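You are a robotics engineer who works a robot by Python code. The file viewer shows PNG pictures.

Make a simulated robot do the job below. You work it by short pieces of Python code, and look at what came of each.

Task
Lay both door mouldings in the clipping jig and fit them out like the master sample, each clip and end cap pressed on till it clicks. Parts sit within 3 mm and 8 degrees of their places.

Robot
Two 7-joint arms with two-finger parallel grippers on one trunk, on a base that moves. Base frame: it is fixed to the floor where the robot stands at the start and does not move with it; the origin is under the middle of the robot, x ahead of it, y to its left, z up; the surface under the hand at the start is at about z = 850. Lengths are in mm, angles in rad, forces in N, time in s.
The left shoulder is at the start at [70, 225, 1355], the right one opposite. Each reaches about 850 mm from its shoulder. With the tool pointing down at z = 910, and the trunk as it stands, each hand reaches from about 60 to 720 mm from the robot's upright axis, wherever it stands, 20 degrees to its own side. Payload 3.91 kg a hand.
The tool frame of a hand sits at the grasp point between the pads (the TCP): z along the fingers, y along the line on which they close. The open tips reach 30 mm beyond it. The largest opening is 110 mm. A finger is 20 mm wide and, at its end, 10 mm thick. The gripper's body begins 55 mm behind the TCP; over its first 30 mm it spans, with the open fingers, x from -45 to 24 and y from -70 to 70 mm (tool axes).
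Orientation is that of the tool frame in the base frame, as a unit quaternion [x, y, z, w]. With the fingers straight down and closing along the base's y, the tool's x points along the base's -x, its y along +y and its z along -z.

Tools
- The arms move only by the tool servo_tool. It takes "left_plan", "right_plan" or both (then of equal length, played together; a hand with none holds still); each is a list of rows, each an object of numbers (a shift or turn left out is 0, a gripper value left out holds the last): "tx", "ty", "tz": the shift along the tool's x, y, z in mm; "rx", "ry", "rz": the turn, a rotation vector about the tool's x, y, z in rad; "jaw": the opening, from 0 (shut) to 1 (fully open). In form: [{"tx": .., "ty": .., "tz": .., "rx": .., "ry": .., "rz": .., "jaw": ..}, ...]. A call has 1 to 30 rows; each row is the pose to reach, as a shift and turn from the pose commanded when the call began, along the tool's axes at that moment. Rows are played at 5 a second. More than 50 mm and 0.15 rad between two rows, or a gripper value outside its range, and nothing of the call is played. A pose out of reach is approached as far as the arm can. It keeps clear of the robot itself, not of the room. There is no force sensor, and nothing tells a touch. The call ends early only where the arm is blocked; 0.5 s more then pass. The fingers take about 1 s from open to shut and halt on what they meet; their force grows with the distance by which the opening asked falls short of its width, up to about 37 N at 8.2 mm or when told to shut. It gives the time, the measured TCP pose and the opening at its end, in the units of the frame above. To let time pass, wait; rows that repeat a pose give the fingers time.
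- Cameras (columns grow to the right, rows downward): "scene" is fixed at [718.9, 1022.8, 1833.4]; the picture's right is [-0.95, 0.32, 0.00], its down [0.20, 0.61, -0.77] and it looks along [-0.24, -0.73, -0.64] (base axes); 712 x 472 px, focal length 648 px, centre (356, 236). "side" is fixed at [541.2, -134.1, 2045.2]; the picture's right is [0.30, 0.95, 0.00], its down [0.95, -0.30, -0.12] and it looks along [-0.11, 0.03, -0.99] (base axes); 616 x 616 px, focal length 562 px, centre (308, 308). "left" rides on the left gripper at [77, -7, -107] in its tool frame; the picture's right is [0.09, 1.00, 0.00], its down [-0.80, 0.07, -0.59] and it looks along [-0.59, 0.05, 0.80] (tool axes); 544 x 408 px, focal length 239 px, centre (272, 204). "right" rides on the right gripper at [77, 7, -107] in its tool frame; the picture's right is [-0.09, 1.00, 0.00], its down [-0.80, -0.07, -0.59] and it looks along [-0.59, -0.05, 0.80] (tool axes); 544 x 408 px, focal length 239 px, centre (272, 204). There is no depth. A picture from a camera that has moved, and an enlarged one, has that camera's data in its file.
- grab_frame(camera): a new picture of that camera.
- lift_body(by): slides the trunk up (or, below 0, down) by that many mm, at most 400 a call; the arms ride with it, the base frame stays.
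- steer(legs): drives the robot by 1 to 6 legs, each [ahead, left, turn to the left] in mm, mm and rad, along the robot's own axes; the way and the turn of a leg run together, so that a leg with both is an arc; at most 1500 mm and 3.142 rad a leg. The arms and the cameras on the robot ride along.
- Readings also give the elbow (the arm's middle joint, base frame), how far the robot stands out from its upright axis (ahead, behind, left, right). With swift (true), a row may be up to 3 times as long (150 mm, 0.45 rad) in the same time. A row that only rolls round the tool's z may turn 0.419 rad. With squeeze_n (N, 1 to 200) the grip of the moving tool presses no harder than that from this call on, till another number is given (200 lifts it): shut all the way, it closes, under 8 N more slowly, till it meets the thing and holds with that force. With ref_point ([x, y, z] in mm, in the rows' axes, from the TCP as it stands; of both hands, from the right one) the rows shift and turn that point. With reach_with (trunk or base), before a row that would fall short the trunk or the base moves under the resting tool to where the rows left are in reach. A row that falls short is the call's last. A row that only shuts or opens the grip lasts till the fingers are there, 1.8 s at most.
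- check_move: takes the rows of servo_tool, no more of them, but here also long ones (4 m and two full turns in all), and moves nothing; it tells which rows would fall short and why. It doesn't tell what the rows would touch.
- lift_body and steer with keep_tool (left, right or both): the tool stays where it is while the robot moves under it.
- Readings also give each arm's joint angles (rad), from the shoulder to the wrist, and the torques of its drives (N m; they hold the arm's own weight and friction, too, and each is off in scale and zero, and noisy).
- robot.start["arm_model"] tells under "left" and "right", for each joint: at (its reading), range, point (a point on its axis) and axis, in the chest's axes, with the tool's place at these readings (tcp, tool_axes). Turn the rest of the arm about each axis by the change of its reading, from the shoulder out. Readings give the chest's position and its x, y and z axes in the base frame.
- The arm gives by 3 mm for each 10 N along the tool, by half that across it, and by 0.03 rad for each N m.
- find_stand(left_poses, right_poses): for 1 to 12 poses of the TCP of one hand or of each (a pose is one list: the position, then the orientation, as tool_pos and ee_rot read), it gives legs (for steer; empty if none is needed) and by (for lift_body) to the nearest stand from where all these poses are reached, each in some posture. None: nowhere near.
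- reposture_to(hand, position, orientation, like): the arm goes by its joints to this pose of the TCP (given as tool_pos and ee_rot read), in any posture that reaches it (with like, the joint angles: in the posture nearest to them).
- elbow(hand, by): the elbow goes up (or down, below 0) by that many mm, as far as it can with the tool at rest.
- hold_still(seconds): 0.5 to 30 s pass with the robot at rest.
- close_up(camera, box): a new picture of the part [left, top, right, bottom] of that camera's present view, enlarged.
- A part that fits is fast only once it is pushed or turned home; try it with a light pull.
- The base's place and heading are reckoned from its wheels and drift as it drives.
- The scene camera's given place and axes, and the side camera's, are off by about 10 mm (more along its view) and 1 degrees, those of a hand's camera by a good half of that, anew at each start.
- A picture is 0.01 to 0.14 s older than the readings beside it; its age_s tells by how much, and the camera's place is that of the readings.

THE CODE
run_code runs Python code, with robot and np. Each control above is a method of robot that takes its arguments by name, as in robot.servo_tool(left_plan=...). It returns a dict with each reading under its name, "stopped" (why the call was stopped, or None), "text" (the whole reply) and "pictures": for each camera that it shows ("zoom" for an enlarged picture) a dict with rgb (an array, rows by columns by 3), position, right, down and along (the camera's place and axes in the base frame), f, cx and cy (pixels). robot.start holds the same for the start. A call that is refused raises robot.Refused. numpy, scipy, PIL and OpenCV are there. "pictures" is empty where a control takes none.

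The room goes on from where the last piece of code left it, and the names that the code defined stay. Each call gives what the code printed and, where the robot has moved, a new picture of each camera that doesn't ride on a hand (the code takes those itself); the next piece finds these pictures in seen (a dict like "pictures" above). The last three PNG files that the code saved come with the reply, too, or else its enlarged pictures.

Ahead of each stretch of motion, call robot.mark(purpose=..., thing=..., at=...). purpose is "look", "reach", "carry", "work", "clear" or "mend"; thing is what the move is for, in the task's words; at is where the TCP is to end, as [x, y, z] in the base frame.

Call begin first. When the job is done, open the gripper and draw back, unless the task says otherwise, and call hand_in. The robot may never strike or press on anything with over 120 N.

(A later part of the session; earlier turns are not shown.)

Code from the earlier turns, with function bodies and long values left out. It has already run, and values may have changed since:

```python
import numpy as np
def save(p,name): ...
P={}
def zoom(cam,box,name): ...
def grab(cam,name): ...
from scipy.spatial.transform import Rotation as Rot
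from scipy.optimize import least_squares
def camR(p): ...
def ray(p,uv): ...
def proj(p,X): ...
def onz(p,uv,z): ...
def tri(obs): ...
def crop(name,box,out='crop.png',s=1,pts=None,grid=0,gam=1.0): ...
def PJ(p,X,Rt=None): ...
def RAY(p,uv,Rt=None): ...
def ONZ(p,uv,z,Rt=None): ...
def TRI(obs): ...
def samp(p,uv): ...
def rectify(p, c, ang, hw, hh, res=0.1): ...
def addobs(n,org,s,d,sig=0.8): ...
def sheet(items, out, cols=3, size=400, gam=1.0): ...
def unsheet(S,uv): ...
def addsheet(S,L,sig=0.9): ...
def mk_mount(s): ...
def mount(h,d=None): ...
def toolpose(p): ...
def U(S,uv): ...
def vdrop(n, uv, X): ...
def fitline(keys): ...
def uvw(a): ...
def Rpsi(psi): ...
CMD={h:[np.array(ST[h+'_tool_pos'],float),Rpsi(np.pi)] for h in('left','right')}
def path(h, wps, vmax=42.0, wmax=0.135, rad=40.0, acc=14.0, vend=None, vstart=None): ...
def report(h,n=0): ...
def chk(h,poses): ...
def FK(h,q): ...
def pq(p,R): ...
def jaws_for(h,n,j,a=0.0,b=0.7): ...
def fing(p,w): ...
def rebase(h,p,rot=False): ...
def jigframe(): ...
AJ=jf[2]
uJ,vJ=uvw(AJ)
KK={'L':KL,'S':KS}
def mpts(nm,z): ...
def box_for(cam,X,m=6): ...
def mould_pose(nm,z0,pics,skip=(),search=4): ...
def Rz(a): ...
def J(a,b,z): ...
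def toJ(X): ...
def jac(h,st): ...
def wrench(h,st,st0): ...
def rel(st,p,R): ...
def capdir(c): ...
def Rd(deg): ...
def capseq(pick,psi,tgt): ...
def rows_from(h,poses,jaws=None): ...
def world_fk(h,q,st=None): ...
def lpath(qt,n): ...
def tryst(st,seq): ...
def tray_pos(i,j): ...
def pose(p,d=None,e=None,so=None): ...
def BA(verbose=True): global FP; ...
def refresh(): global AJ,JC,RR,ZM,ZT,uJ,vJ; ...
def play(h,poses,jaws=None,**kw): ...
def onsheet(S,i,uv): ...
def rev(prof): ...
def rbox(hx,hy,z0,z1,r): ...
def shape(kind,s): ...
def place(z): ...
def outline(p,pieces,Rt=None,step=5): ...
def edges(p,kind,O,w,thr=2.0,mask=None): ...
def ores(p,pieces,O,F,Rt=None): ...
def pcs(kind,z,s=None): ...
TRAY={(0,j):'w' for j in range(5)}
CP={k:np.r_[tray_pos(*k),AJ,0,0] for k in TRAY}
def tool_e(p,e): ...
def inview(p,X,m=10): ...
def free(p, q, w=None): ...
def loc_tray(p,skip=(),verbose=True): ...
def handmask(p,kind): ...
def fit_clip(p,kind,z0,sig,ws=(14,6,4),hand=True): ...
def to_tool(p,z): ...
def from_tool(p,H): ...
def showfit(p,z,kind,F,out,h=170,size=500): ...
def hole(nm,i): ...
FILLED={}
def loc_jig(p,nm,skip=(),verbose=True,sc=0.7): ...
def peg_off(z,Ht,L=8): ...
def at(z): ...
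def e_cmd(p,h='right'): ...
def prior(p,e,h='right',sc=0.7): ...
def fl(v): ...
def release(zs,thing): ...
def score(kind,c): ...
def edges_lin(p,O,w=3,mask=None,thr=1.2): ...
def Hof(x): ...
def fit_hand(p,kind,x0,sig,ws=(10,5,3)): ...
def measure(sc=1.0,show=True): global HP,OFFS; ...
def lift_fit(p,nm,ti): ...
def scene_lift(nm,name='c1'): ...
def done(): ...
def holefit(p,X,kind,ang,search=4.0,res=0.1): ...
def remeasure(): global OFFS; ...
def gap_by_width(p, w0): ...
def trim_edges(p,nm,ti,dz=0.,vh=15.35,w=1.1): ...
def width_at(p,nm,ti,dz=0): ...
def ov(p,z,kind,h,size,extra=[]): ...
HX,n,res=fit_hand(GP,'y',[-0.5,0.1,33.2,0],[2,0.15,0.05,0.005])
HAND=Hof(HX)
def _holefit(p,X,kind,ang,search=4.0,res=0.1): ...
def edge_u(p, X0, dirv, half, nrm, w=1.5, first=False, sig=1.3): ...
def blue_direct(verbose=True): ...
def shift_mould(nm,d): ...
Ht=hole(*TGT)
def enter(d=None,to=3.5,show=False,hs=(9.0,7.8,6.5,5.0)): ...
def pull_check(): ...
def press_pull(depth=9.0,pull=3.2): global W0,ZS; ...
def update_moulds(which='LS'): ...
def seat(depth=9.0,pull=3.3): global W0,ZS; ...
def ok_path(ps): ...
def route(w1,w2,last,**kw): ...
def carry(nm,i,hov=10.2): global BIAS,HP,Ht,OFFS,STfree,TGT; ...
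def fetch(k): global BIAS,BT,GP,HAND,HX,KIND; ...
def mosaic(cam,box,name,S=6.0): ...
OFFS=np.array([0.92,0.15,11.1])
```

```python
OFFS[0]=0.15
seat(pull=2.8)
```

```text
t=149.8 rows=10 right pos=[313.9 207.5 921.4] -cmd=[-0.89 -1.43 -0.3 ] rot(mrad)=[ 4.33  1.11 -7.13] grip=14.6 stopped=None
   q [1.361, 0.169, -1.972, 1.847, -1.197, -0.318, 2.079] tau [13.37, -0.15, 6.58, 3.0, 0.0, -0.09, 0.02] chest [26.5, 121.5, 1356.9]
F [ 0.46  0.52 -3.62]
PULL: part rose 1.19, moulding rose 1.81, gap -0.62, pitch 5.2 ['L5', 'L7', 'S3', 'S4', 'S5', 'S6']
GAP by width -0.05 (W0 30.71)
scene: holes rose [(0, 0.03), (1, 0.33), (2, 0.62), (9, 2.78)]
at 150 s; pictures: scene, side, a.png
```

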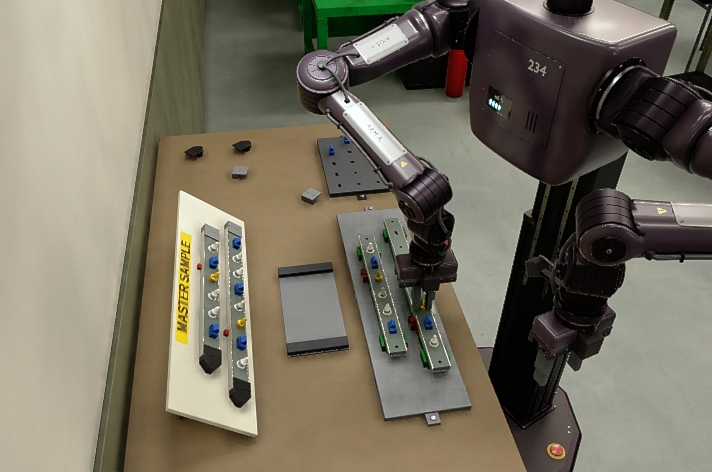

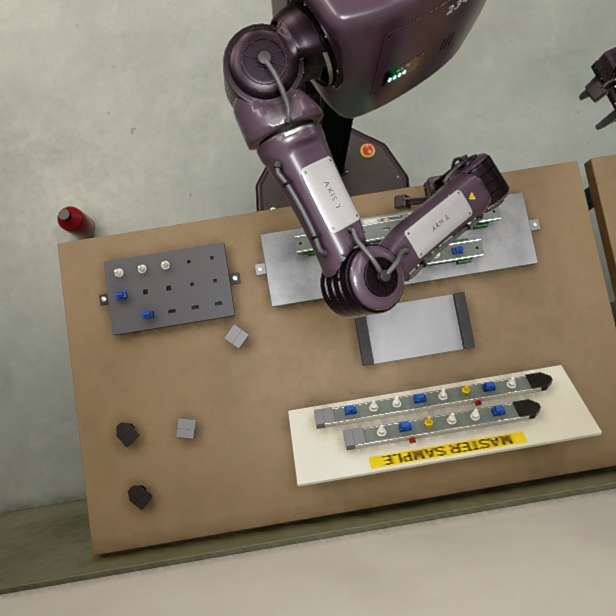

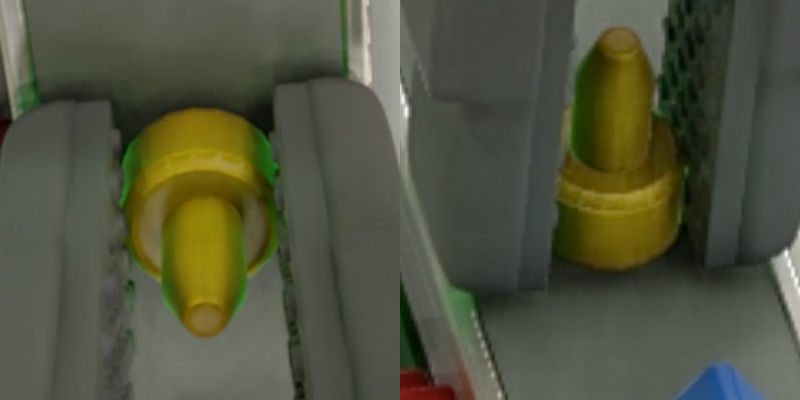

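```python
BJ=np.array([-0.9,0.3,0.5])
done();fetch((0,2));update_moulds('L');bj=carry('L',5,hov=10.2)
if np.hypot(*OFFS[:2])<2.2 and 8.8<OFFS[2]<12: seat(pull=2.8)
```

```text
t=150.6 rows=2 right pos=[313.8 206.9 920.8] -cmd=[-0.99 -2.03  1.7 ] rot(mrad)=[ 3.02  2.62 -7.13] grip=30.7 stopped=None
   q [1.382, 0.161, -1.988, 1.848, -1.183, -0.3, 2.089] tau [11.83, -0.05, 5.61, 2.29, 0.23, -0.2, 0.04] chest [25.7, 119.9, 1355.0]
t=156.1 rows=20 right pos=[ 226.7 -355.5  897.2] -cmd=[-4.43 -1.93  2.46] rot(mrad)=[ 3.22  5.45 -9.95] grip=11.2 stopped=None
   q [1.297, 2.238, -2.279, 1.981, -0.646, -0.161, 0.017] tau [-5.56, 4.34, 2.61, 1.81, 0.11, 0.02, 0.07] chest [24.9, 117.0, 1355.1]
tray fix [(0, 0), (0, 1)] res px 1.00 e [ 0.94  0.93 -1.43] [ 0.13 -0.63 -0.67] true-cmd [-2.32 -0.59  2.63] [-0.88  2.21 -1.38]
in hand [-0.9   0.1  34.74] tilt 0.0 74 res 0.49 expected [ 0.07 -0.28 34.74] -1.2
L shift [0.07 0.15 0.1 ] max res 0.08 14 now along -0.51, ends across 0.28 0.27
t=160.5 rows=17 right pos=[307.4 160.5 931.5] -cmd=[-0.82 -1.23  0.14] rot(mrad)=[ 4.53  3.94 -7.13] grip=11.2 stopped=None
   q [1.389, 0.307, -1.997, 2.016, -1.199, -0.36, 2.096] tau [12.19, 0.23, 5.53, 2.71, 0.21, -0.02, 0.03] chest [26.2, 120.6, 1356.6]
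jig fix ['L4:0.1'] ['L6', 'S2', 'S3', 'S4', 'S5'] other [-0.    0.11] e [ 1.27  1.48 -1.18] [-3.11  0.51  1.13] true-cmd [-0.19  0.76  0.94] [-2.02  3.91 -0.18]
in hand now [ 0.11 -0.13  0.   -0.  ] -2.670093625267777 55 0.32
PEG along, across, base height [ 0.45  0.49 10.63] | by refit [ 0.36  0.62 10.63]
t=162.7 rows=10 right pos=[306.9 159.4 922.2] -cmd=[-0.77 -1.95 -1.33] rot(mrad)=[ 3.22  5.45 -7.13] grip=11.2 stopped=None
   q [1.365, 0.309, -2.007, 1.995, -1.178, -0.38, 2.072] tau [12.97, 0.54, 5.73, 3.53, -0.35, -0.09, 0.12] chest [25.6, 122.2, 1356.8]
F [ 1.73  2.46 -5.12]
PULL: part rose -0.53, moulding rose -0.68, gap 0.15, pitch 0.4 ['L4', 'S2', 'S3', 'S4', 'S5']
GAP by width -0.93 (W0 30.77)
scene: holes rose [(0, 0.33), (1, 0.47), (9, 1.5)]
at 163 s; pictures: scene, side, g.png, a.png
```

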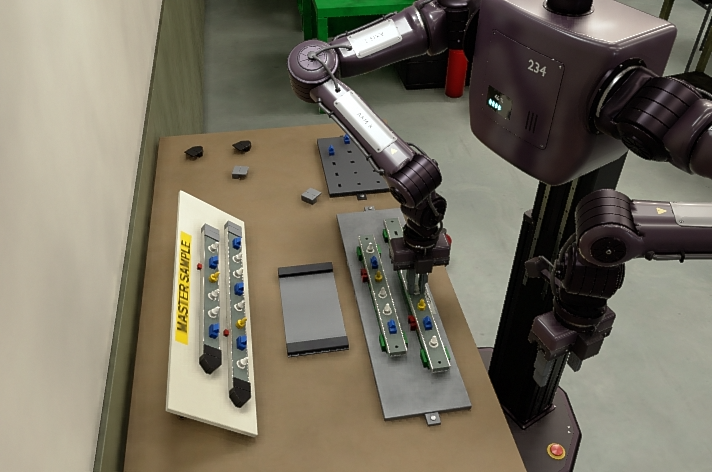

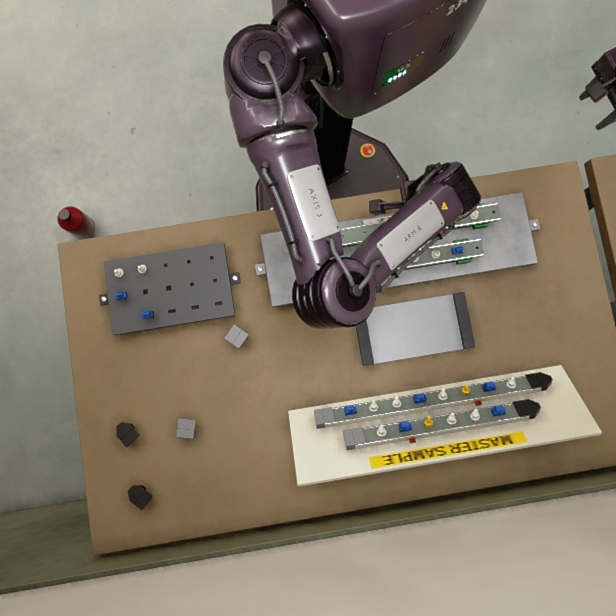

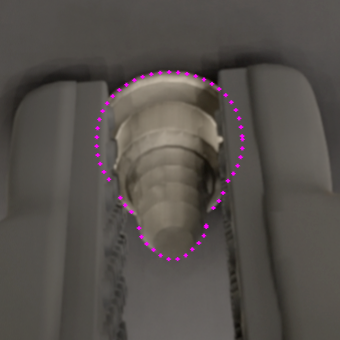

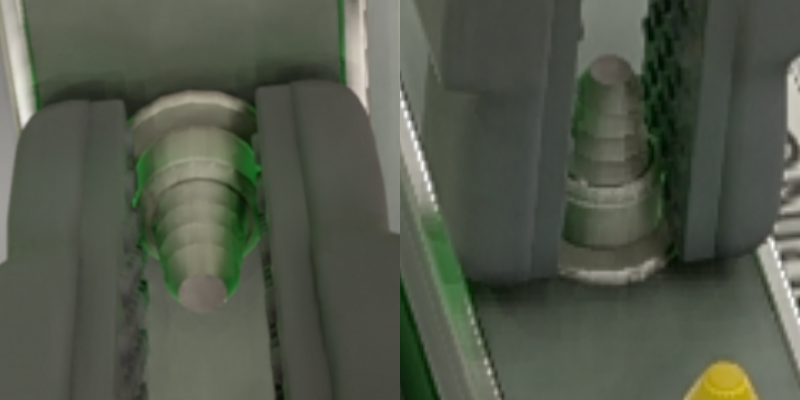

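```python
BJ=np.array([-0.6,0.5,0.7]);ZS+=0.6
done();fetch((2,1));update_moulds('L');bj=carry('L',4,hov=9.8)
print(blue_direct())
```

```text
t=163.6 rows=2 right pos=[307.5 158.2 924. ] -cmd=[-0.17 -3.15  2.47] rot(mrad)=[ 1.51  1.31 -5.61] grip=30.7 stopped=None
   q [1.365, 0.305, -2.009, 1.993, -1.185, -0.38, 2.077] tau [12.0, -0.41, 5.57, 2.78, 0.04, -0.03, 0.11] chest [25.7, 120.3, 1356.9]
t=169.2 rows=20 right pos=[ 316.4 -420.9  895.6] -cmd=[-6.96 -3.57  2.1 ] rot(mrad)=[ 0.2   2.82 -7.13] grip=12.7 stopped=None
   q [1.435, 2.016, -2.213, 1.656, -0.803, -0.003, 0.042] tau [-2.33, 2.7, 4.78, 1.37, 0.02, 0.34, 0.09] chest [24.0, 117.5, 1354.0]
tray fix [(0, 0), (0, 1), (1, 0)] res px 1.01 e [-1.27  1.21 -0.04] [ -1.46 -20.56  -1.26] true-cmd [-3.18 -1.42  2.78] [ -3.64 -16.04  -2.84]
in hand [-2.43  0.09 33.66] tilt 1.6 81 res 0.27 expected [-0.94 -0.27 33.66] -1.3
L shift [-0.06 -0.    0.  ] max res 0.09 12 now along -0.58, ends across 0.28 0.26
t=173.4 rows=18 right pos=[298.5 111.9 931.5] -cmd=[-2.6  -1.32  1.82] rot(mrad)=[ 0.2   2.82 -5.61] grip=12.7 stopped=None
   q [1.384, 0.45, -2.04, 2.147, -1.183, -0.435, 2.07] tau [11.56, 0.98, 4.68, 3.75, 0.13, -0.13, -0.01] chest [25.6, 120.5, 1356.9]
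jig fix ['L2:0.2', 'L3:0.6'] ['L5', 'S1', 'S2', 'S3', 'S4'] other [-0.02 -0.06] e [ 0.23  1.19 -0.21] [-1.07  0.02 -0.39] true-cmd [-2.11  2.1   0.96] [-2.98  1.56 -0.83]
in hand now [-0.17 -0.    0.01 -0.01] -5.6665813288932 76 0.68
PEG along, across, base height [ 1.23 -1.77 10.05] | by refit [ 1.44 -1.76 10.04]
slot ends -0.20 (356) 0.14 (48) clip edges 0.28 0.58 -> along 1.70 height 10.08 (hand alone 1.71)
[ 1.7  -1.77 10.08]
at 173 s; pictures: scene, side, g.png, a.png
```

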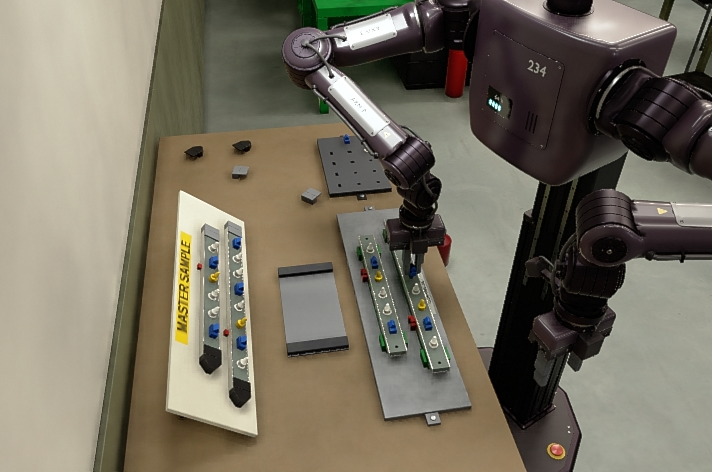

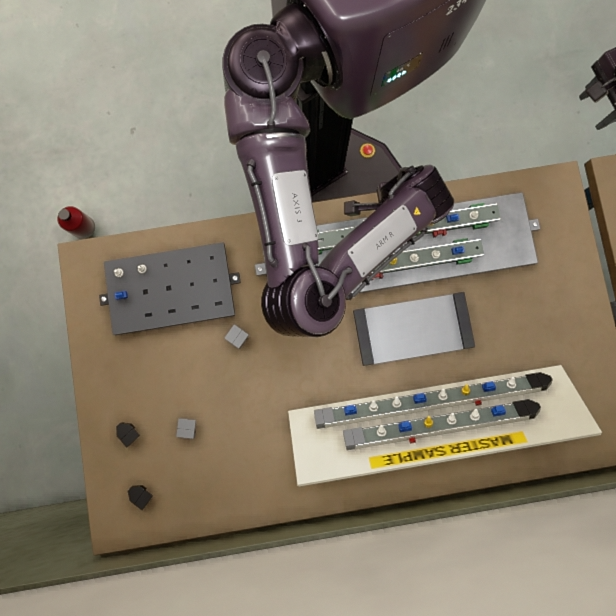

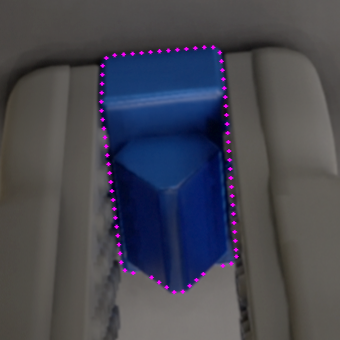

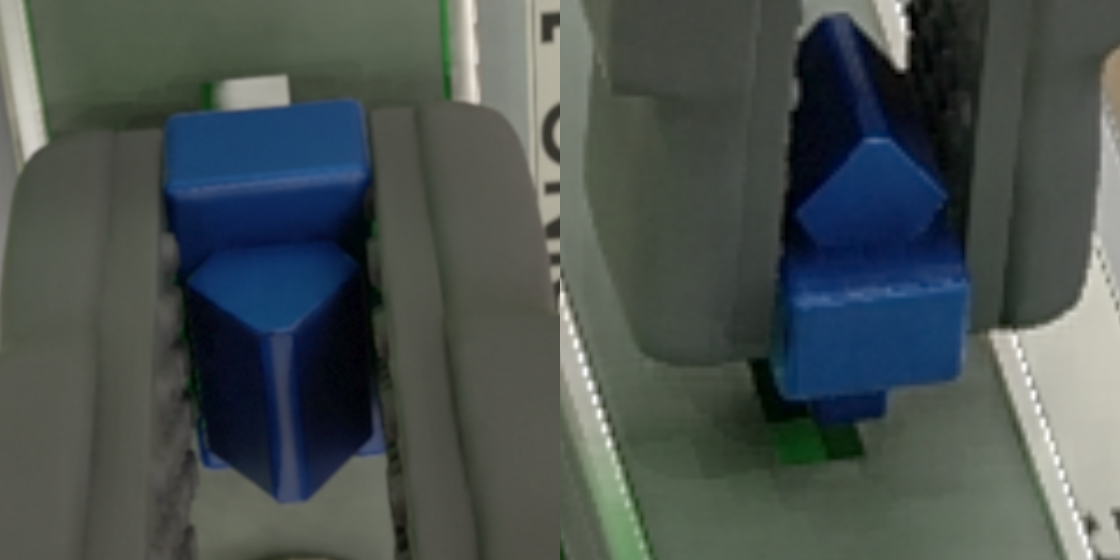

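```python
OFFS=np.array([1.58,-1.77,10.0])
enter(to=5.0,hs=(9.3,8.4,7.3,6.2))
if OFFS[2]<6.3: press_pull(pull=3.2)
else: measure(sc=2.5);print(blue_direct())
```

```text
t=174.8 rows=5 right pos=[300.3 110.4 925.9] -cmd=[-2.33 -1.01  1.22] rot(mrad)=[ 4.53  3.93 -5.61] grip=12.7 stopped=None
   q [1.375, 0.463, -2.047, 2.135, -1.166, -0.443, 2.044] tau [10.47, 1.3, 3.5, 3.23, -0.25, -0.25, 0.02] chest [25.5, 120.4, 1357.0]
F [0.78 0.35 3.97]
jig fix ['L2:0.2', 'L3:0.2'] ['S1', 'S2', 'S3'] other [ 0.06 -0.11] e [ 1.2   1.95 -0.33] [ 0.24 -0.12  0.54] true-cmd [-1.28  1.89  1.58] [ 1.74  2.25 -1.47]
in hand now [ 0.05 -0.01  0.01  0.01] 5.1391196820152265 81 0.61
PEG along, across, base height [-0.26  0.81  5.69] | by refit [-0.35  0.81  5.68]
t=176.4 rows=7 right pos=[300.4 111.6 921.9] -cmd=[-2.23  0.19 -0.29] rot(mrad)=[-0.72  9.98 -7.13] grip=12.7 stopped=None
   q [1.363, 0.461, -2.047, 2.121, -1.161, -0.445, 2.03] tau [12.53, 1.01, 4.35, 3.52, -0.9, -0.31, 0.11] chest [25.4, 121.2, 1355.3]
F [ 0.14 -0.57 -2.97]
PULL: part rose 1.18, moulding rose 2.76, gap -1.58, pitch -0.8 ['L2', 'L3', 'S2']
GAP by width -1.69 (W0 30.87)
scene: holes rose [(9, 0.58)]
at 176 s; pictures: scene, side, a.png
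```

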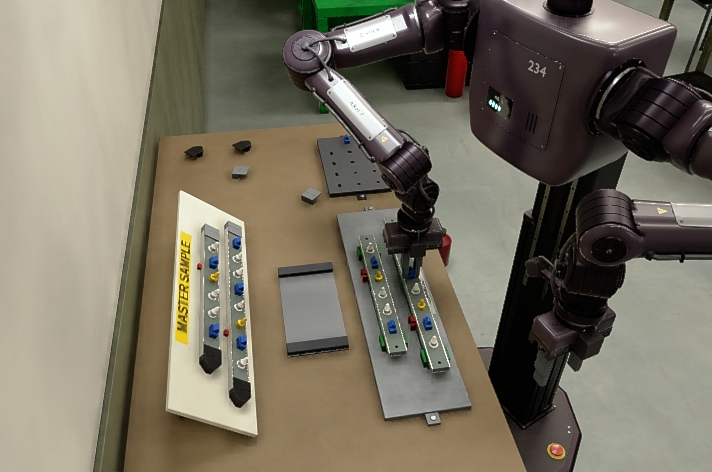

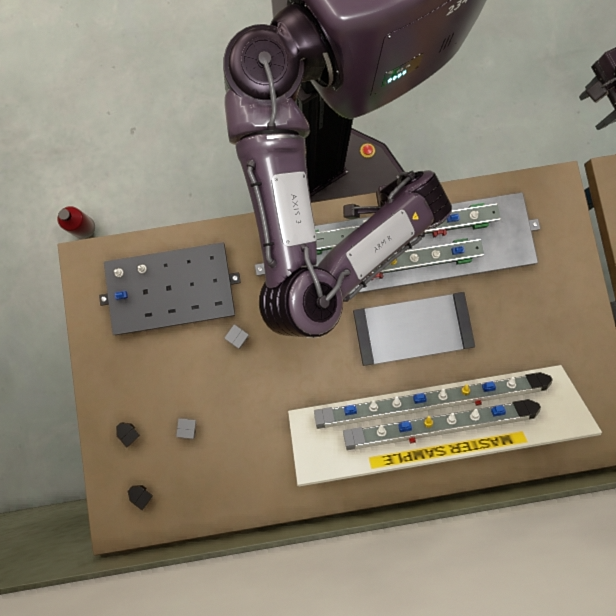

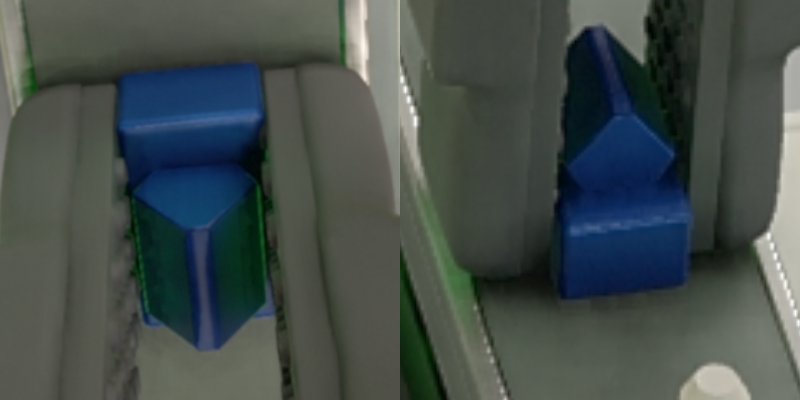

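```python
def scene_profile(nm,name='c1'):
    c=P[name];out=[]
    for i,kd in enumerate(KK[nm]):
        if (nm,i) not in FILLED or kd=='c' or not inview(c,hole(nm,i)+[0,0,12],40): continue
        z,O,F,res=fit_clip(c,kd,FILLED[(nm,i)]+[0,0,1,0,0,0],[0.02,0.02,4,1e-4,1e-4,1e-4],ws=(7,4,2),hand=False)
        if len(O)>25 and res<1.0: out.append((i,round(float(z[2]-hole(nm,i)[2]),2),len(O)))
    print('scene: seated clips rose',out)
scene_profile('L');scene_profile('S')
x,n,res=fit_hand(P['h2'],'b',HX-[0,0,1.6,0],[2,0.12,0.05,0.02],ws=(8,3));print(x,n,res)
zc,O,F,res=fit_clip(P['c1'],'b',np.r_[Ht+[0,0,2.5],AJ,0,0],[0.15,0.3,3,.003,.003,.003],ws=(5,3,2),hand=False);print('held clip rose',zc[2]-Ht[2],res,len(O))
crop('c1',[0,0,4000,4000],'a.png',1.0)
```

```text
scene: seated clips rose [(5, 2.39, 58), (6, 1.48, 65), (7, 1.03, 65), (8, 1.46, 64)]
scene: seated clips rose [(5, 0.75, 64), (6, 0.09, 63)]
[-1.83  0.12 32.06 -0.03] 68 0.18846307902380466
held clip rose 2.0304139120058835 0.3676593063253335 35
at 176 s; pictures: a.png
```

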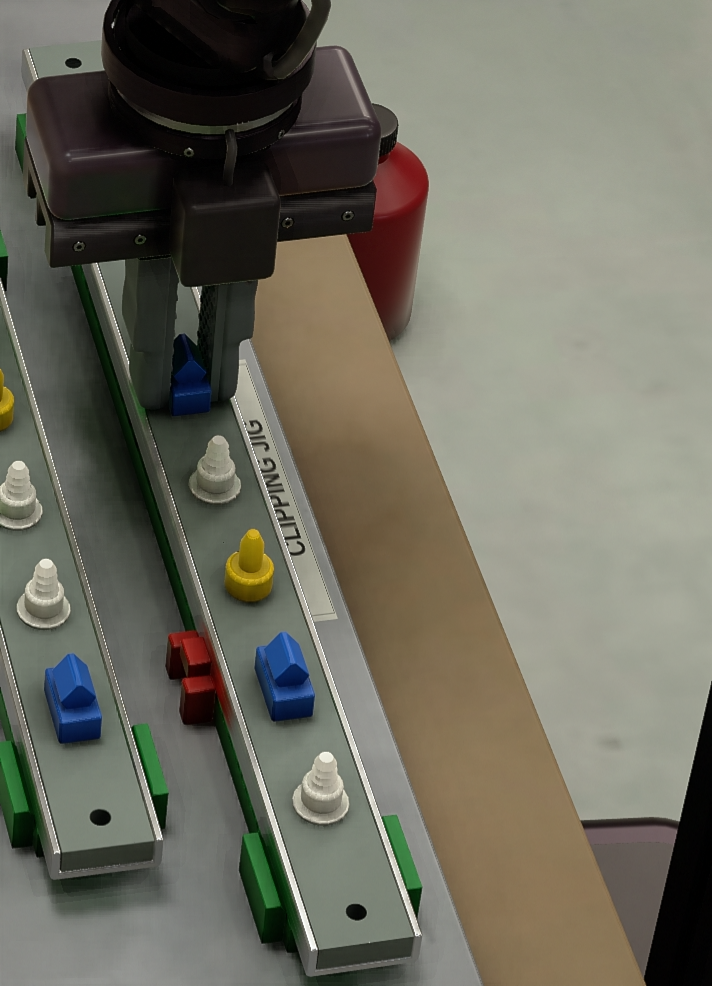

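```python
def rob(r,k=1.0): return np.sign(r)*np.sqrt(2*k*k*(np.sqrt(1+(r/k)**2)-1))
def loc_tray(p,skip=(),verbose=True):
    e=0.7*e_cmd(p)
    for w in(16,7,4):
        p['e']=e;data=[]
        for k in TRAY:
            if k in skip or not inview(p,CP[k][:3],-60): continue
            pc=pcs(TRAY[k],CP[k]);O=outline(p,pc,step=8);O,F=edges(p,TRAY[k],O,w,mask=lambda O:free(p,O[:,4:6]))
            if len(O)>10: data.append((k,pc,O,F))
        s=least_squares(lambda e:np.concatenate([rob(ores(p,pc,O,F,pose(p,e=e))/2)/5 for k,pc,O,F in data]+[prior(p,e)]),e,x_scale=[1,1,1,.003,.003,.003]);e=s.x
    p['e']=e;Rt,t=toolpose(p)
    if verbose: print('tray fix',[k for k,*_ in data],'e',e[:3],e[3:]*1000,'true-cmd',t-CMD['right'][0],Rot.from_matrix(Rt@CMD['right'][1].T).as_rotvec()*1000)
    return Rt,t
BT=np.array([-2.3,-1.0,1.5]);BJ=np.array([-1.4,1.2,0.8]);ZS-=0.3
done();fetch((0,1));update_moulds('L');bj=carry('L',3,hov=10.2)
if np.hypot(*OFFS[:2])<2.2 and 8.8<OFFS[2]<12:
    seat(pull=3.2);scene_profile('L')
```

```text
t=178.1 rows=2 right pos=[301.7 108.4 919.1] -cmd=[-0.93 -3.01  0.21] rot(mrad)=[-4.13  1.71 -5.61] grip=29.8 stopped=None
   q [1.358, 0.461, -2.053, 2.117, -1.161, -0.457, 2.028] tau [10.61, 0.94, 4.49, 3.13, 0.22, -0.15, 0.05] chest [25.5, 121.4, 1354.9]
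t=183.4 rows=19 right pos=[ 218.9 -404.9  896.1] -cmd=[-5.5  -1.96  1.47] rot(mrad)=[-2.62  3.02 -5.61] grip=11.4 stopped=None
   q [1.281, 2.22, -2.283, 1.834, -0.616, -0.045, -0.056] tau [-5.52, 4.28, 3.56, 0.94, -0.01, -0.04, 0.13] chest [23.4, 117.8, 1358.7]
tray fix [(0, 0), (1, 0)] e [ 1.22  1.05 -0.08] [ 0.88 -0.61 -0.32] true-cmd [-3.04 -0.25  1.59] [-2.18  2.11  0.7 ]
in hand [-0.54  0.25 33.6 ] tilt -4.1 80 res 0.49 expected [ 0.56 -0.9  33.59] -2.5
L shift [-0.02 -0.02 -0.01] max res 0.11 10 now along -0.59, ends across 0.27 0.23
t=188.0 rows=17 right pos=[294.5  65.3 929.9] -cmd=[-1.22 -2.43 -0.03] rot(mrad)=[-5.44  3.22 -5.61] grip=11.4 stopped=None
   q [1.314, 0.646, -2.028, 2.238, -1.196, -0.532, 1.958] tau [9.61, 1.31, 3.98, 4.17, 0.19, -0.18, 0.01] chest [25.4, 119.0, 1356.5]
jig fix ['L2:0.1', 'S0:0.4'] ['L4', 'S1', 'S2', 'S3'] other [-0.06 -0.05] e [ 1.25  2.38 -0.78] [ 0.75 -0.47 -0.34] true-cmd [-1.35  0.02 -0.26] [-4.26  1.87 -0.81]
in hand now [ 0.12 -0.16  0.   -0.  ] -4.75477869372959 54 0.31
PEG along, across, base height [-1.31  0.16  9.14] | by refit [-1.4   0.32  9.14]
t=190.2 rows=10 right pos=[293.1  67.6 923.7] -cmd=[-2.65 -1.45 -0.29] rot(mrad)=[-5.44  3.22 -5.61] grip=11.3 stopped=None
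   q [1.295, 0.642, -2.028, 2.217, -1.185, -0.545, 1.939] tau [10.65, 1.34, 3.75, 4.93, -0.45, 0.0, 0.08] chest [26.2, 121.3, 1358.1]
F [ 1.04  1.14 -5.31]
PULL: part rose 2.72, moulding rose 2.91, gap -0.19, pitch -2.3 ['L2', 'S0', 'L4', 'S1', 'S2', 'S3']
GAP by width -0.87 (W0 30.88)
scene: holes rose [(9, -0.28)]
scene: seated clips rose [(4, 2.2, 62), (5, 2.62, 57), (6, 1.34, 65), (7, 0.64, 70), (8, 0.86, 64)]
at 190 s; pictures: scene, side, g.png, a.png
```

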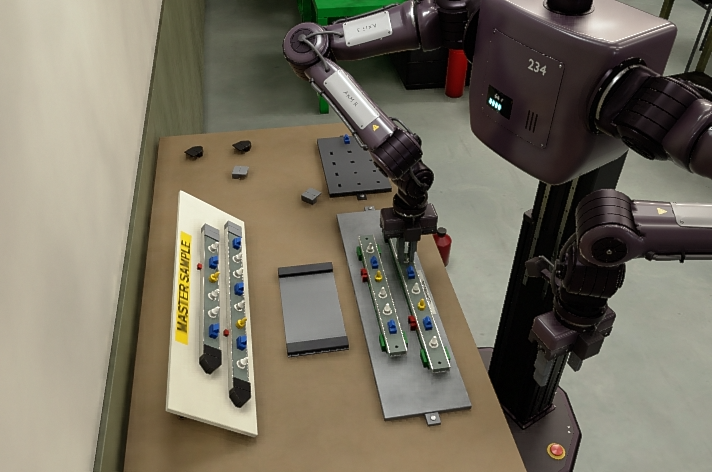

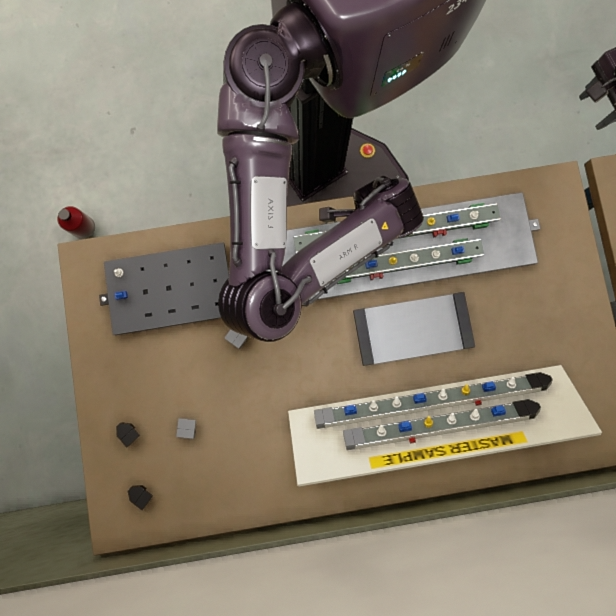

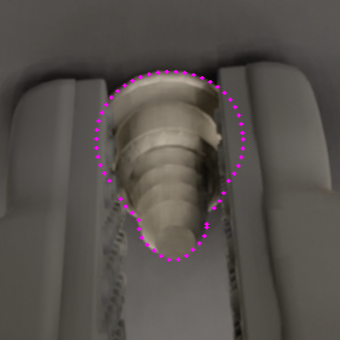

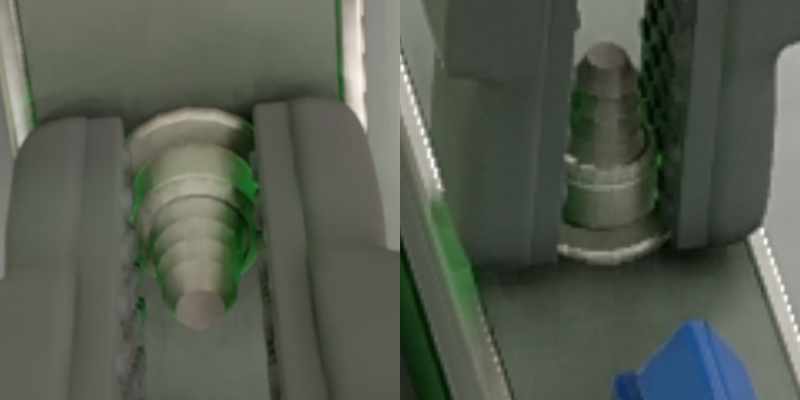

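```python
BJ=np.array([-1.4,0.4,0.2])
done();fetch((0,0));update_moulds('L');bj=carry('L',2,hov=10.2)
if np.hypot(*OFFS[:2])<2.2 and 8.8<OFFS[2]<12:
    seat(pull=3.0);scene_profile('L')
```

```text
t=191.4 rows=2 right pos=[293.3  67.4 922.3] -cmd=[-2.45 -1.65  1.31] rot(mrad)=[-5.45  3.22 -4.3 ] grip=30.2 stopped=None
   q [1.292, 0.641, -2.03, 2.213, -1.182, -0.545, 1.934] tau [9.38, 0.65, 4.11, 4.04, 0.17, -0.22, 0.1] chest [25.1, 119.4, 1358.1]
t=196.7 rows=19 right pos=[ 210.9 -453.9  895.4] -cmd=[-6.96 -0.92  0.83] rot(mrad)=[-3.94  4.53 -4.3 ] grip=11.6 stopped=None
   q [1.325, 2.213, -2.285, 1.669, -0.654, 0.065, -0.15] tau [-6.6, 4.62, 3.14, 0.26, 0.04, -0.08, 0.1] chest [24.0, 117.1, 1358.0]
tray fix [(1, 0)] e [ 0.08  0.78 -0.57] [ 0.71 -0.9  -0.22] true-cmd [-2.35 -0.85  1.84] [-3.32  3.86  1.04]
in hand [-1.43  0.09 33.78] tilt -2.5 77 res 0.63 expected [-0.37  0.32 33.78] -3.8
L shift [0.03 0.02 0.01] max res 0.09 8 now along -0.56, ends across 0.28 0.27
t=200.9 rows=17 right pos=[285.1  19.5 931.2] -cmd=[-3.75 -1.46  0.48] rot(mrad)=[ 1.51  1.31 -4.3 ] grip=11.6 stopped=None
   q [1.286, 0.862, -2.051, 2.335, -1.157, -0.606, 1.808] tau [8.02, 2.29, 3.35, 4.34, 0.2, -0.21, 0.03] chest [24.4, 119.2, 1356.4]
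jig fix ['L1:0.2', 'S0:0.5'] ['L3', 'S1', 'S2'] other [-0.19  0.02] e [ 0.75  1.27 -0.34] [-1.14 -0.43 -0.3 ] true-cmd [-1.38  0.38  0.07] [0.52 0.36 1.21]
in hand now [ 0.09 -0.06  0.   -0.01] -6.745019350333142 52 0.26
PEG along, across, base height [ 0.02  0.01 10.07] | by refit [-0.01  0.07 10.07]
t=203.2 rows=10 right pos=[286.6  19.5 923.1] -cmd=[-2.24 -1.44 -0.55] rot(mrad)=[ 1.51  1.31 -4.3 ] grip=11.6 stopped=None
   q [1.264, 0.862, -2.051, 2.313, -1.134, -0.621, 1.777] tau [8.78, 2.17, 3.2, 5.17, -0.56, 0.05, 0.12] chest [25.5, 119.6, 1355.6]
F [ 0.62 -0.99 -6.37]
PULL: part rose 2.42, moulding rose 3.37, gap -0.95, pitch -0.6 ['L0', 'L1', 'S0', 'S1', 'S2']
GAP by width -1.54 (W0 30.80)
scene: holes rose [(9, -0.18)]
scene: seated clips rose [(3, 3.04, 56), (4, 1.89, 60), (5, 2.18, 60), (6, 1.12, 65), (7, 0.58, 68), (8, 0.8, 65)]
at 203 s; pictures: scene, side, g.png, a.png
```

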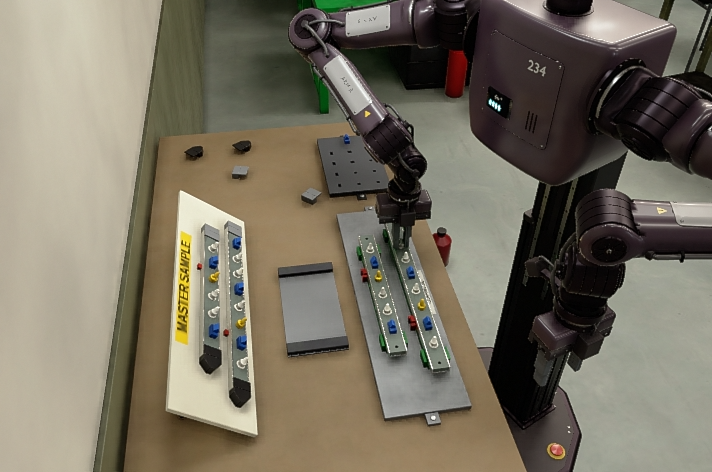

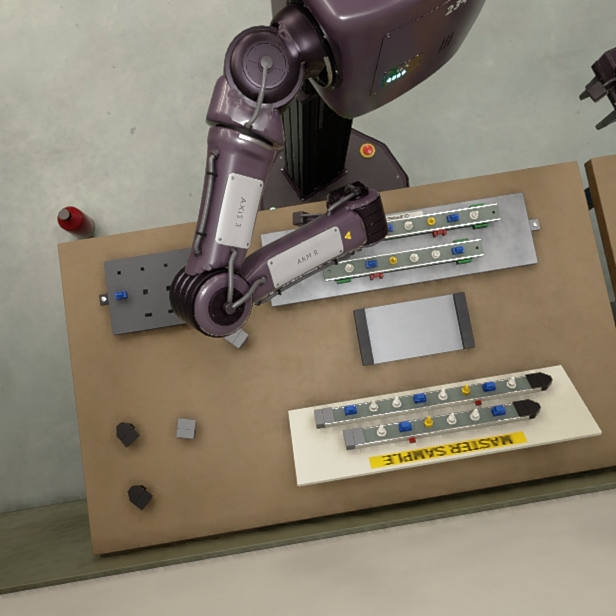

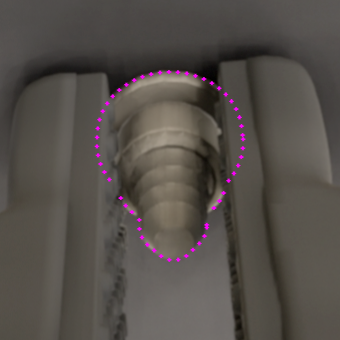

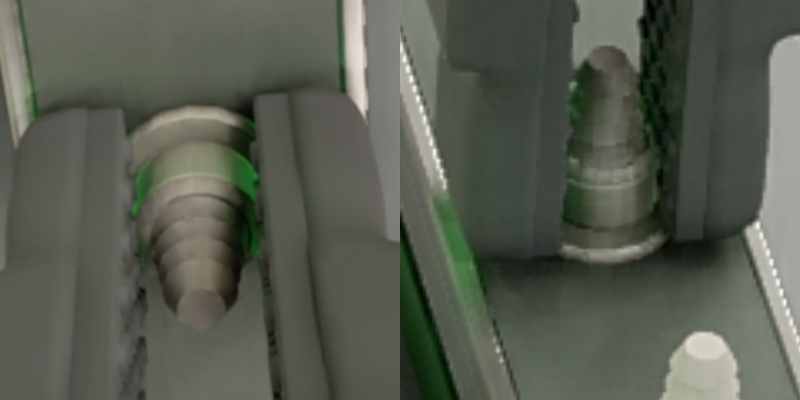

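```python
BJ=np.array([-1.4,0.4,0.2]);BT=np.array([-2.4,-1.2,1.2])
done();fetch((1,0));update_moulds('L');bj=carry('L',1,hov=10.0)
print(blue_direct())
```

```text
t=204.1 rows=2 right pos=[287.2  17.9 921.6] -cmd=[-1.64 -3.04  0.75] rot(mrad)=[ 1.51  1.31 -4.3 ] grip=30.4 stopped=None
   q [1.26, 0.862, -2.053, 2.307, -1.129, -0.621, 1.772] tau [8.97, 1.56, 3.54, 4.82, 0.03, -0.13, 0.11] chest [25.3, 119.6, 1356.3]
t=209.1 rows=18 right pos=[ 261.3 -460.6  895.5] -cmd=[-5.73 -1.25  1.07] rot(mrad)=[ -1.51  -1.31 -12.77] grip=13.0 stopped=None
   q [1.367, 2.121, -2.234, 1.604, -0.728, 0.082, -0.093] tau [-4.86, 4.18, 4.22, 0.1, 0.06, -0.07, 0.09] chest [24.2, 117.3, 1354.6]
tray fix [] e [ 2.09  0.41 -0.04] [-0.05 -0.29  0.45] true-cmd [-2.85 -1.29  1.21] [ 0.71 -0.98 -4.01]
in hand [-0.11  0.08 33.02] tilt -2.8 88 res 0.44 expected [-0.13 -0.41 33.01] 0.8
L shift [-0.02 -0.01  0.01] max res 0.08 6 now along -0.59, ends across 0.27 0.26
t=213.3 rows=16 right pos=[279.2 -27.2 930.7] -cmd=[-3.24 -2.79  0.96] rot(mrad)=[ -1.51  -1.31 -12.77] grip=13.0 stopped=None
   q [1.297, 1.091, -2.129, 2.396, -1.052, -0.66, 1.588] tau [6.11, 2.19, 2.64, 4.76, 0.2, -0.23, 0.05] chest [24.7, 118.4, 1356.8]
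jig fix ['L0:0.1', 'S0:0.7'] ['L2', 'S1'] other [-0.21 -0.07] e [1.33 1.63 0.2 ] [-0.69 -0.28  0.91] true-cmd [-0.9  -0.29  0.06] [-1.92 -2.83 -4.75]
in hand now [-0.32 -0.01  0.   -0.03] -27.658650389725945 82 0.50
PEG along, across, base height [-0.66  0.72  9.86] | by refit [-0.12  0.73  9.86]
Traceback (most recent call last):
  File "code93", line 4, in <module>
    print(blue_direct())
          ~~~~~~~~~~~^^
  File "code74", line 19, in blue_direct
    t,g=edge_u(q,Xe,vJ,4,sg*uJ,w=1.0);th.append(tn);ob.append(t)
        ~~~~~~^^^^^^^^^^^^^^^^^^^^^^^
  File "code74", line 10, in edge_u
    i=pk[-1] if first else max(pk,key=lambda i:g[i])
                           ~~~^^^^^^^^^^^^^^^^^^^^^^
ValueError: max() iterable argument is empty
at 213 s; pictures: scene, side, g.png, a.png
```

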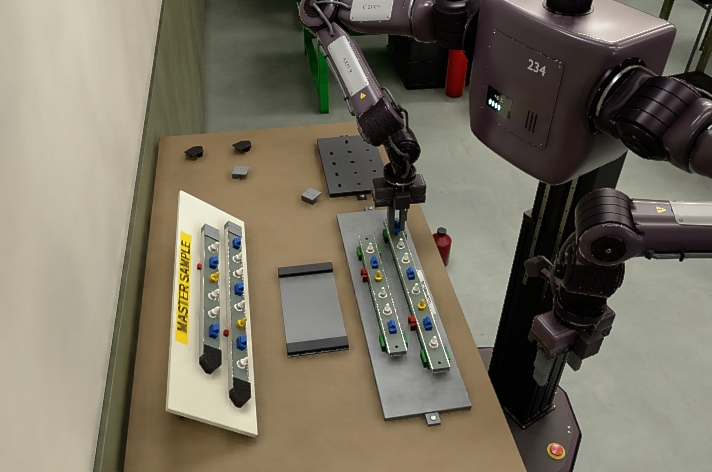

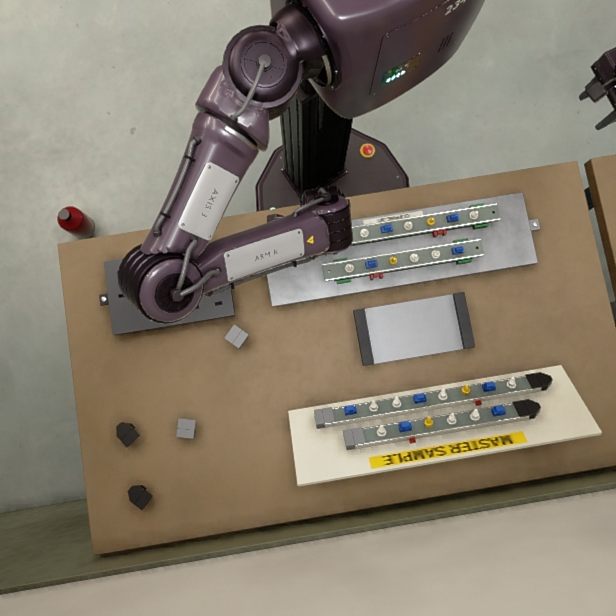

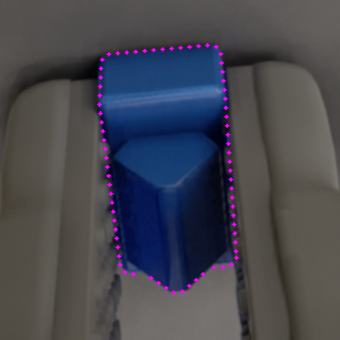

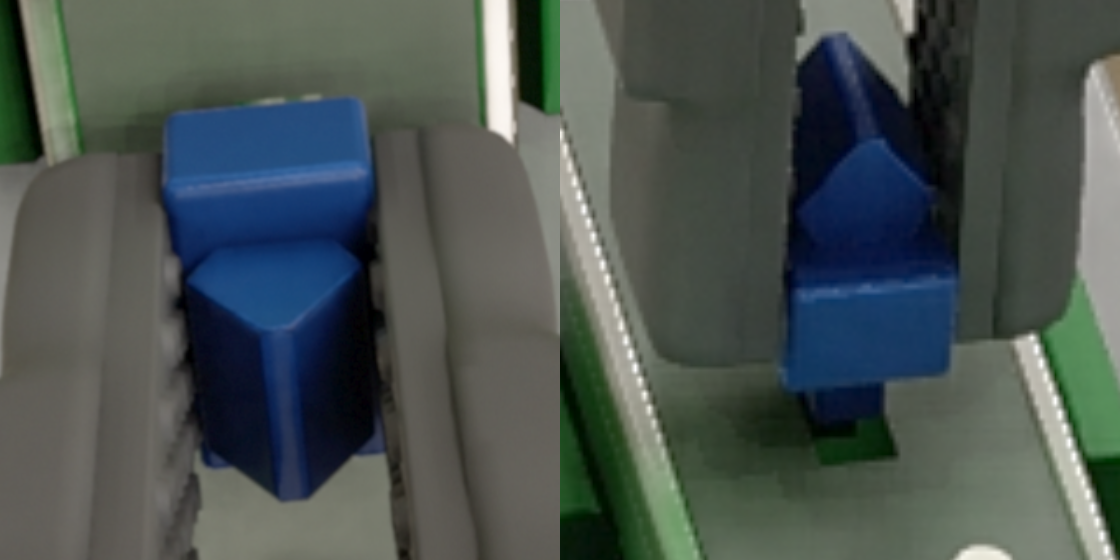

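```python
p=HP;c=P['c1'];z=from_tool(p,HAND);R_,c_=place(z)
sl_p,g2=edge_u(c,Ht+7.2*uJ,vJ,2,uJ,w=1.8,first=True);print('slot +',sl_p,g2)
th=[];ob=[]
for q,sg in((p,-1),(c,1)):
    d=c_+sg*12*uJ-pose(q)[1];tn=abs(d@uJ)/abs(d[2]);a=np.arctan(tn);Xe=c_+R_@[sg*(11+np.cos(a)),0,1-np.sin(a)]
    t,g=edge_u(q,Xe+(4.6*vJ if sg<0 else 0),vJ,1.0 if sg<0 else 4,sg*uJ,w=1.0 if sg<0 else 2.5);th.append(tn);ob.append(t);print(t,g)
da,dh=np.linalg.solve(np.array([[-1,-th[0]],[1,-th[1]]]),[ob[0]-0.25,ob[1]-sl_p]);print('direct',OFFS[0]+da,OFFS[2]+dh)
# across, from the scene camera: the peg's and the slot's sides
def edge_v(X0,half,sg,w): return edge_u(c,X0,uJ,half,sg*vJ,w=w)
print('slot sides',edge_v(Ht+5.5*uJ+3.2*vJ,1,1,1.0),edge_v(Ht+5.5*uJ-3.2*vJ,1,-1,1.0))
cb=c_+da*uJ+[0,0,dh]
print('clip near side',edge_u(c,cb+11.3*uJ-7*vJ+[0,0,6],np.array([0,0,1.]),3,-vJ,w=1.2))
```

```text
slot + 0.08000000000000274 50.336327
-0.17999999999999838 145.87363
-1.6799999999999984 18.98156
direct -0.8944794447647529 11.19551865995781
slot sides (np.float64(0.1400000000000019), np.float32(25.197018)) (np.float64(0.020000000000001794), np.float32(107.16637))
clip near side (np.float64(-0.0799999999999983), np.float32(35.595764))
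at 213 s; pictures: none, as the robot has not moved
```

```python
OFFS=np.array([-0.95,0.72,10.7])
enter(to=4.5,hs=(9.8,8.6,7.3,6.0),show=True)
```

```text
t=214.7 rows=5 right pos=[279.7 -26.5 924.5] -cmd=[-2.16 -3.13  0.96] rot(mrad)=[ -1.51  -1.31 -12.77] grip=13.0 stopped=None
   q [1.278, 1.075, -2.133, 2.381, -1.033, -0.672, 1.581] tau [5.75, 2.52, 2.21, 5.22, 0.3, 0.09, 0.01] chest [25.0, 118.2, 1356.8]
F [ 1.46  2.92 -0.16]
jig fix ['L0:0.2', 'S0:0.8'] ['L2', 'S1'] other [-0.19 -0.09] e [ 1.2   0.44 -1.39] [-1.22 -0.07  0.33] true-cmd [-1.26 -0.    0.31] [-2.69 -2.34 -4.2 ]
in hand now [-0.18  0.01  0.   -0.02] -18.33667868159483 82 0.40
PEG along, across, base height [ 0.5  -0.41  3.91] | by refit [ 0.82 -0.42  3.91]
at 215 s; pictures: scene, side, a.png
```

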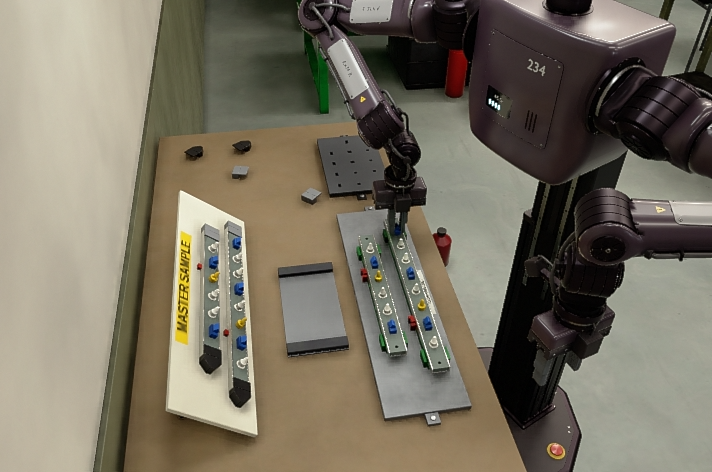

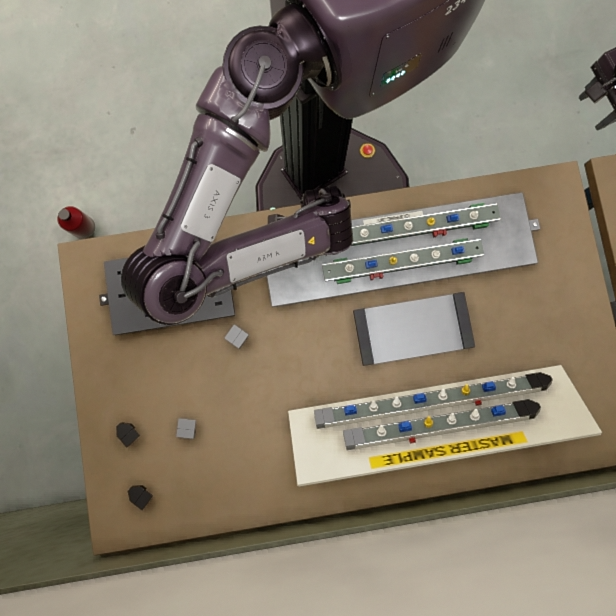

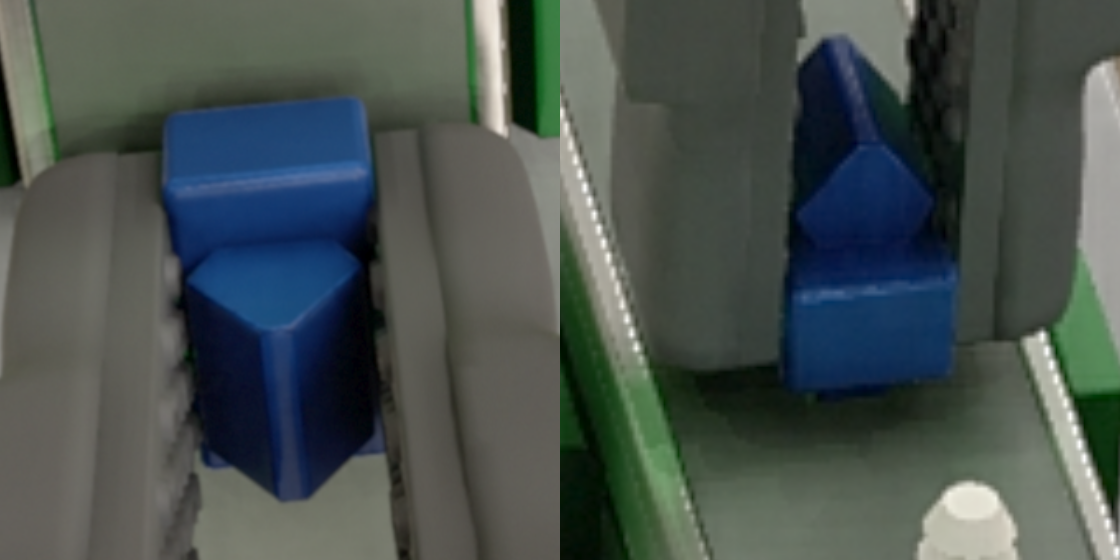

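```python
OFFS[2]=5.0
press_pull(pull=3.0);scene_profile('L')
zc,O,F,res=fit_clip(P['c1'],'b',np.r_[Ht+[0,0,2.5],AJ,0,0],[0.15,0.3,3,.003,.003,.003],ws=(5,3,2),hand=False);print('held clip rose',zc[2]-Ht[2],res,len(O))
```

```text
t=216.4 rows=7 right pos=[279.8 -25.8 920.9] -cmd=[-2.06 -2.43 -0.64] rot(mrad)=[ -1.31   1.51 -12.77] grip=13.0 stopped=None
   q [1.265, 1.075, -2.126, 2.372, -1.028, -0.675, 1.573] tau [7.04, 1.84, 3.15, 5.33, 0.08, -0.05, 0.1] chest [24.8, 118.6, 1356.6]
F [-1.51 -1.96 -4.39]
PULL: part rose 1.69, moulding rose 2.59, gap -0.91, pitch -0.4 ['L0', 'S0']
GAP by width -1.11 (W0 30.70)
scene: holes rose [(9, -1.1)]
scene: seated clips rose [(2, 2.15, 29), (3, 1.89, 32), (4, 0.86, 41), (5, 1.29, 40), (7, -0.14, 58), (8, 0.2, 56)]
held clip rose 1.3163739981666822 0.6494198798964905 32
at 216 s; pictures: scene, side, a.png
```

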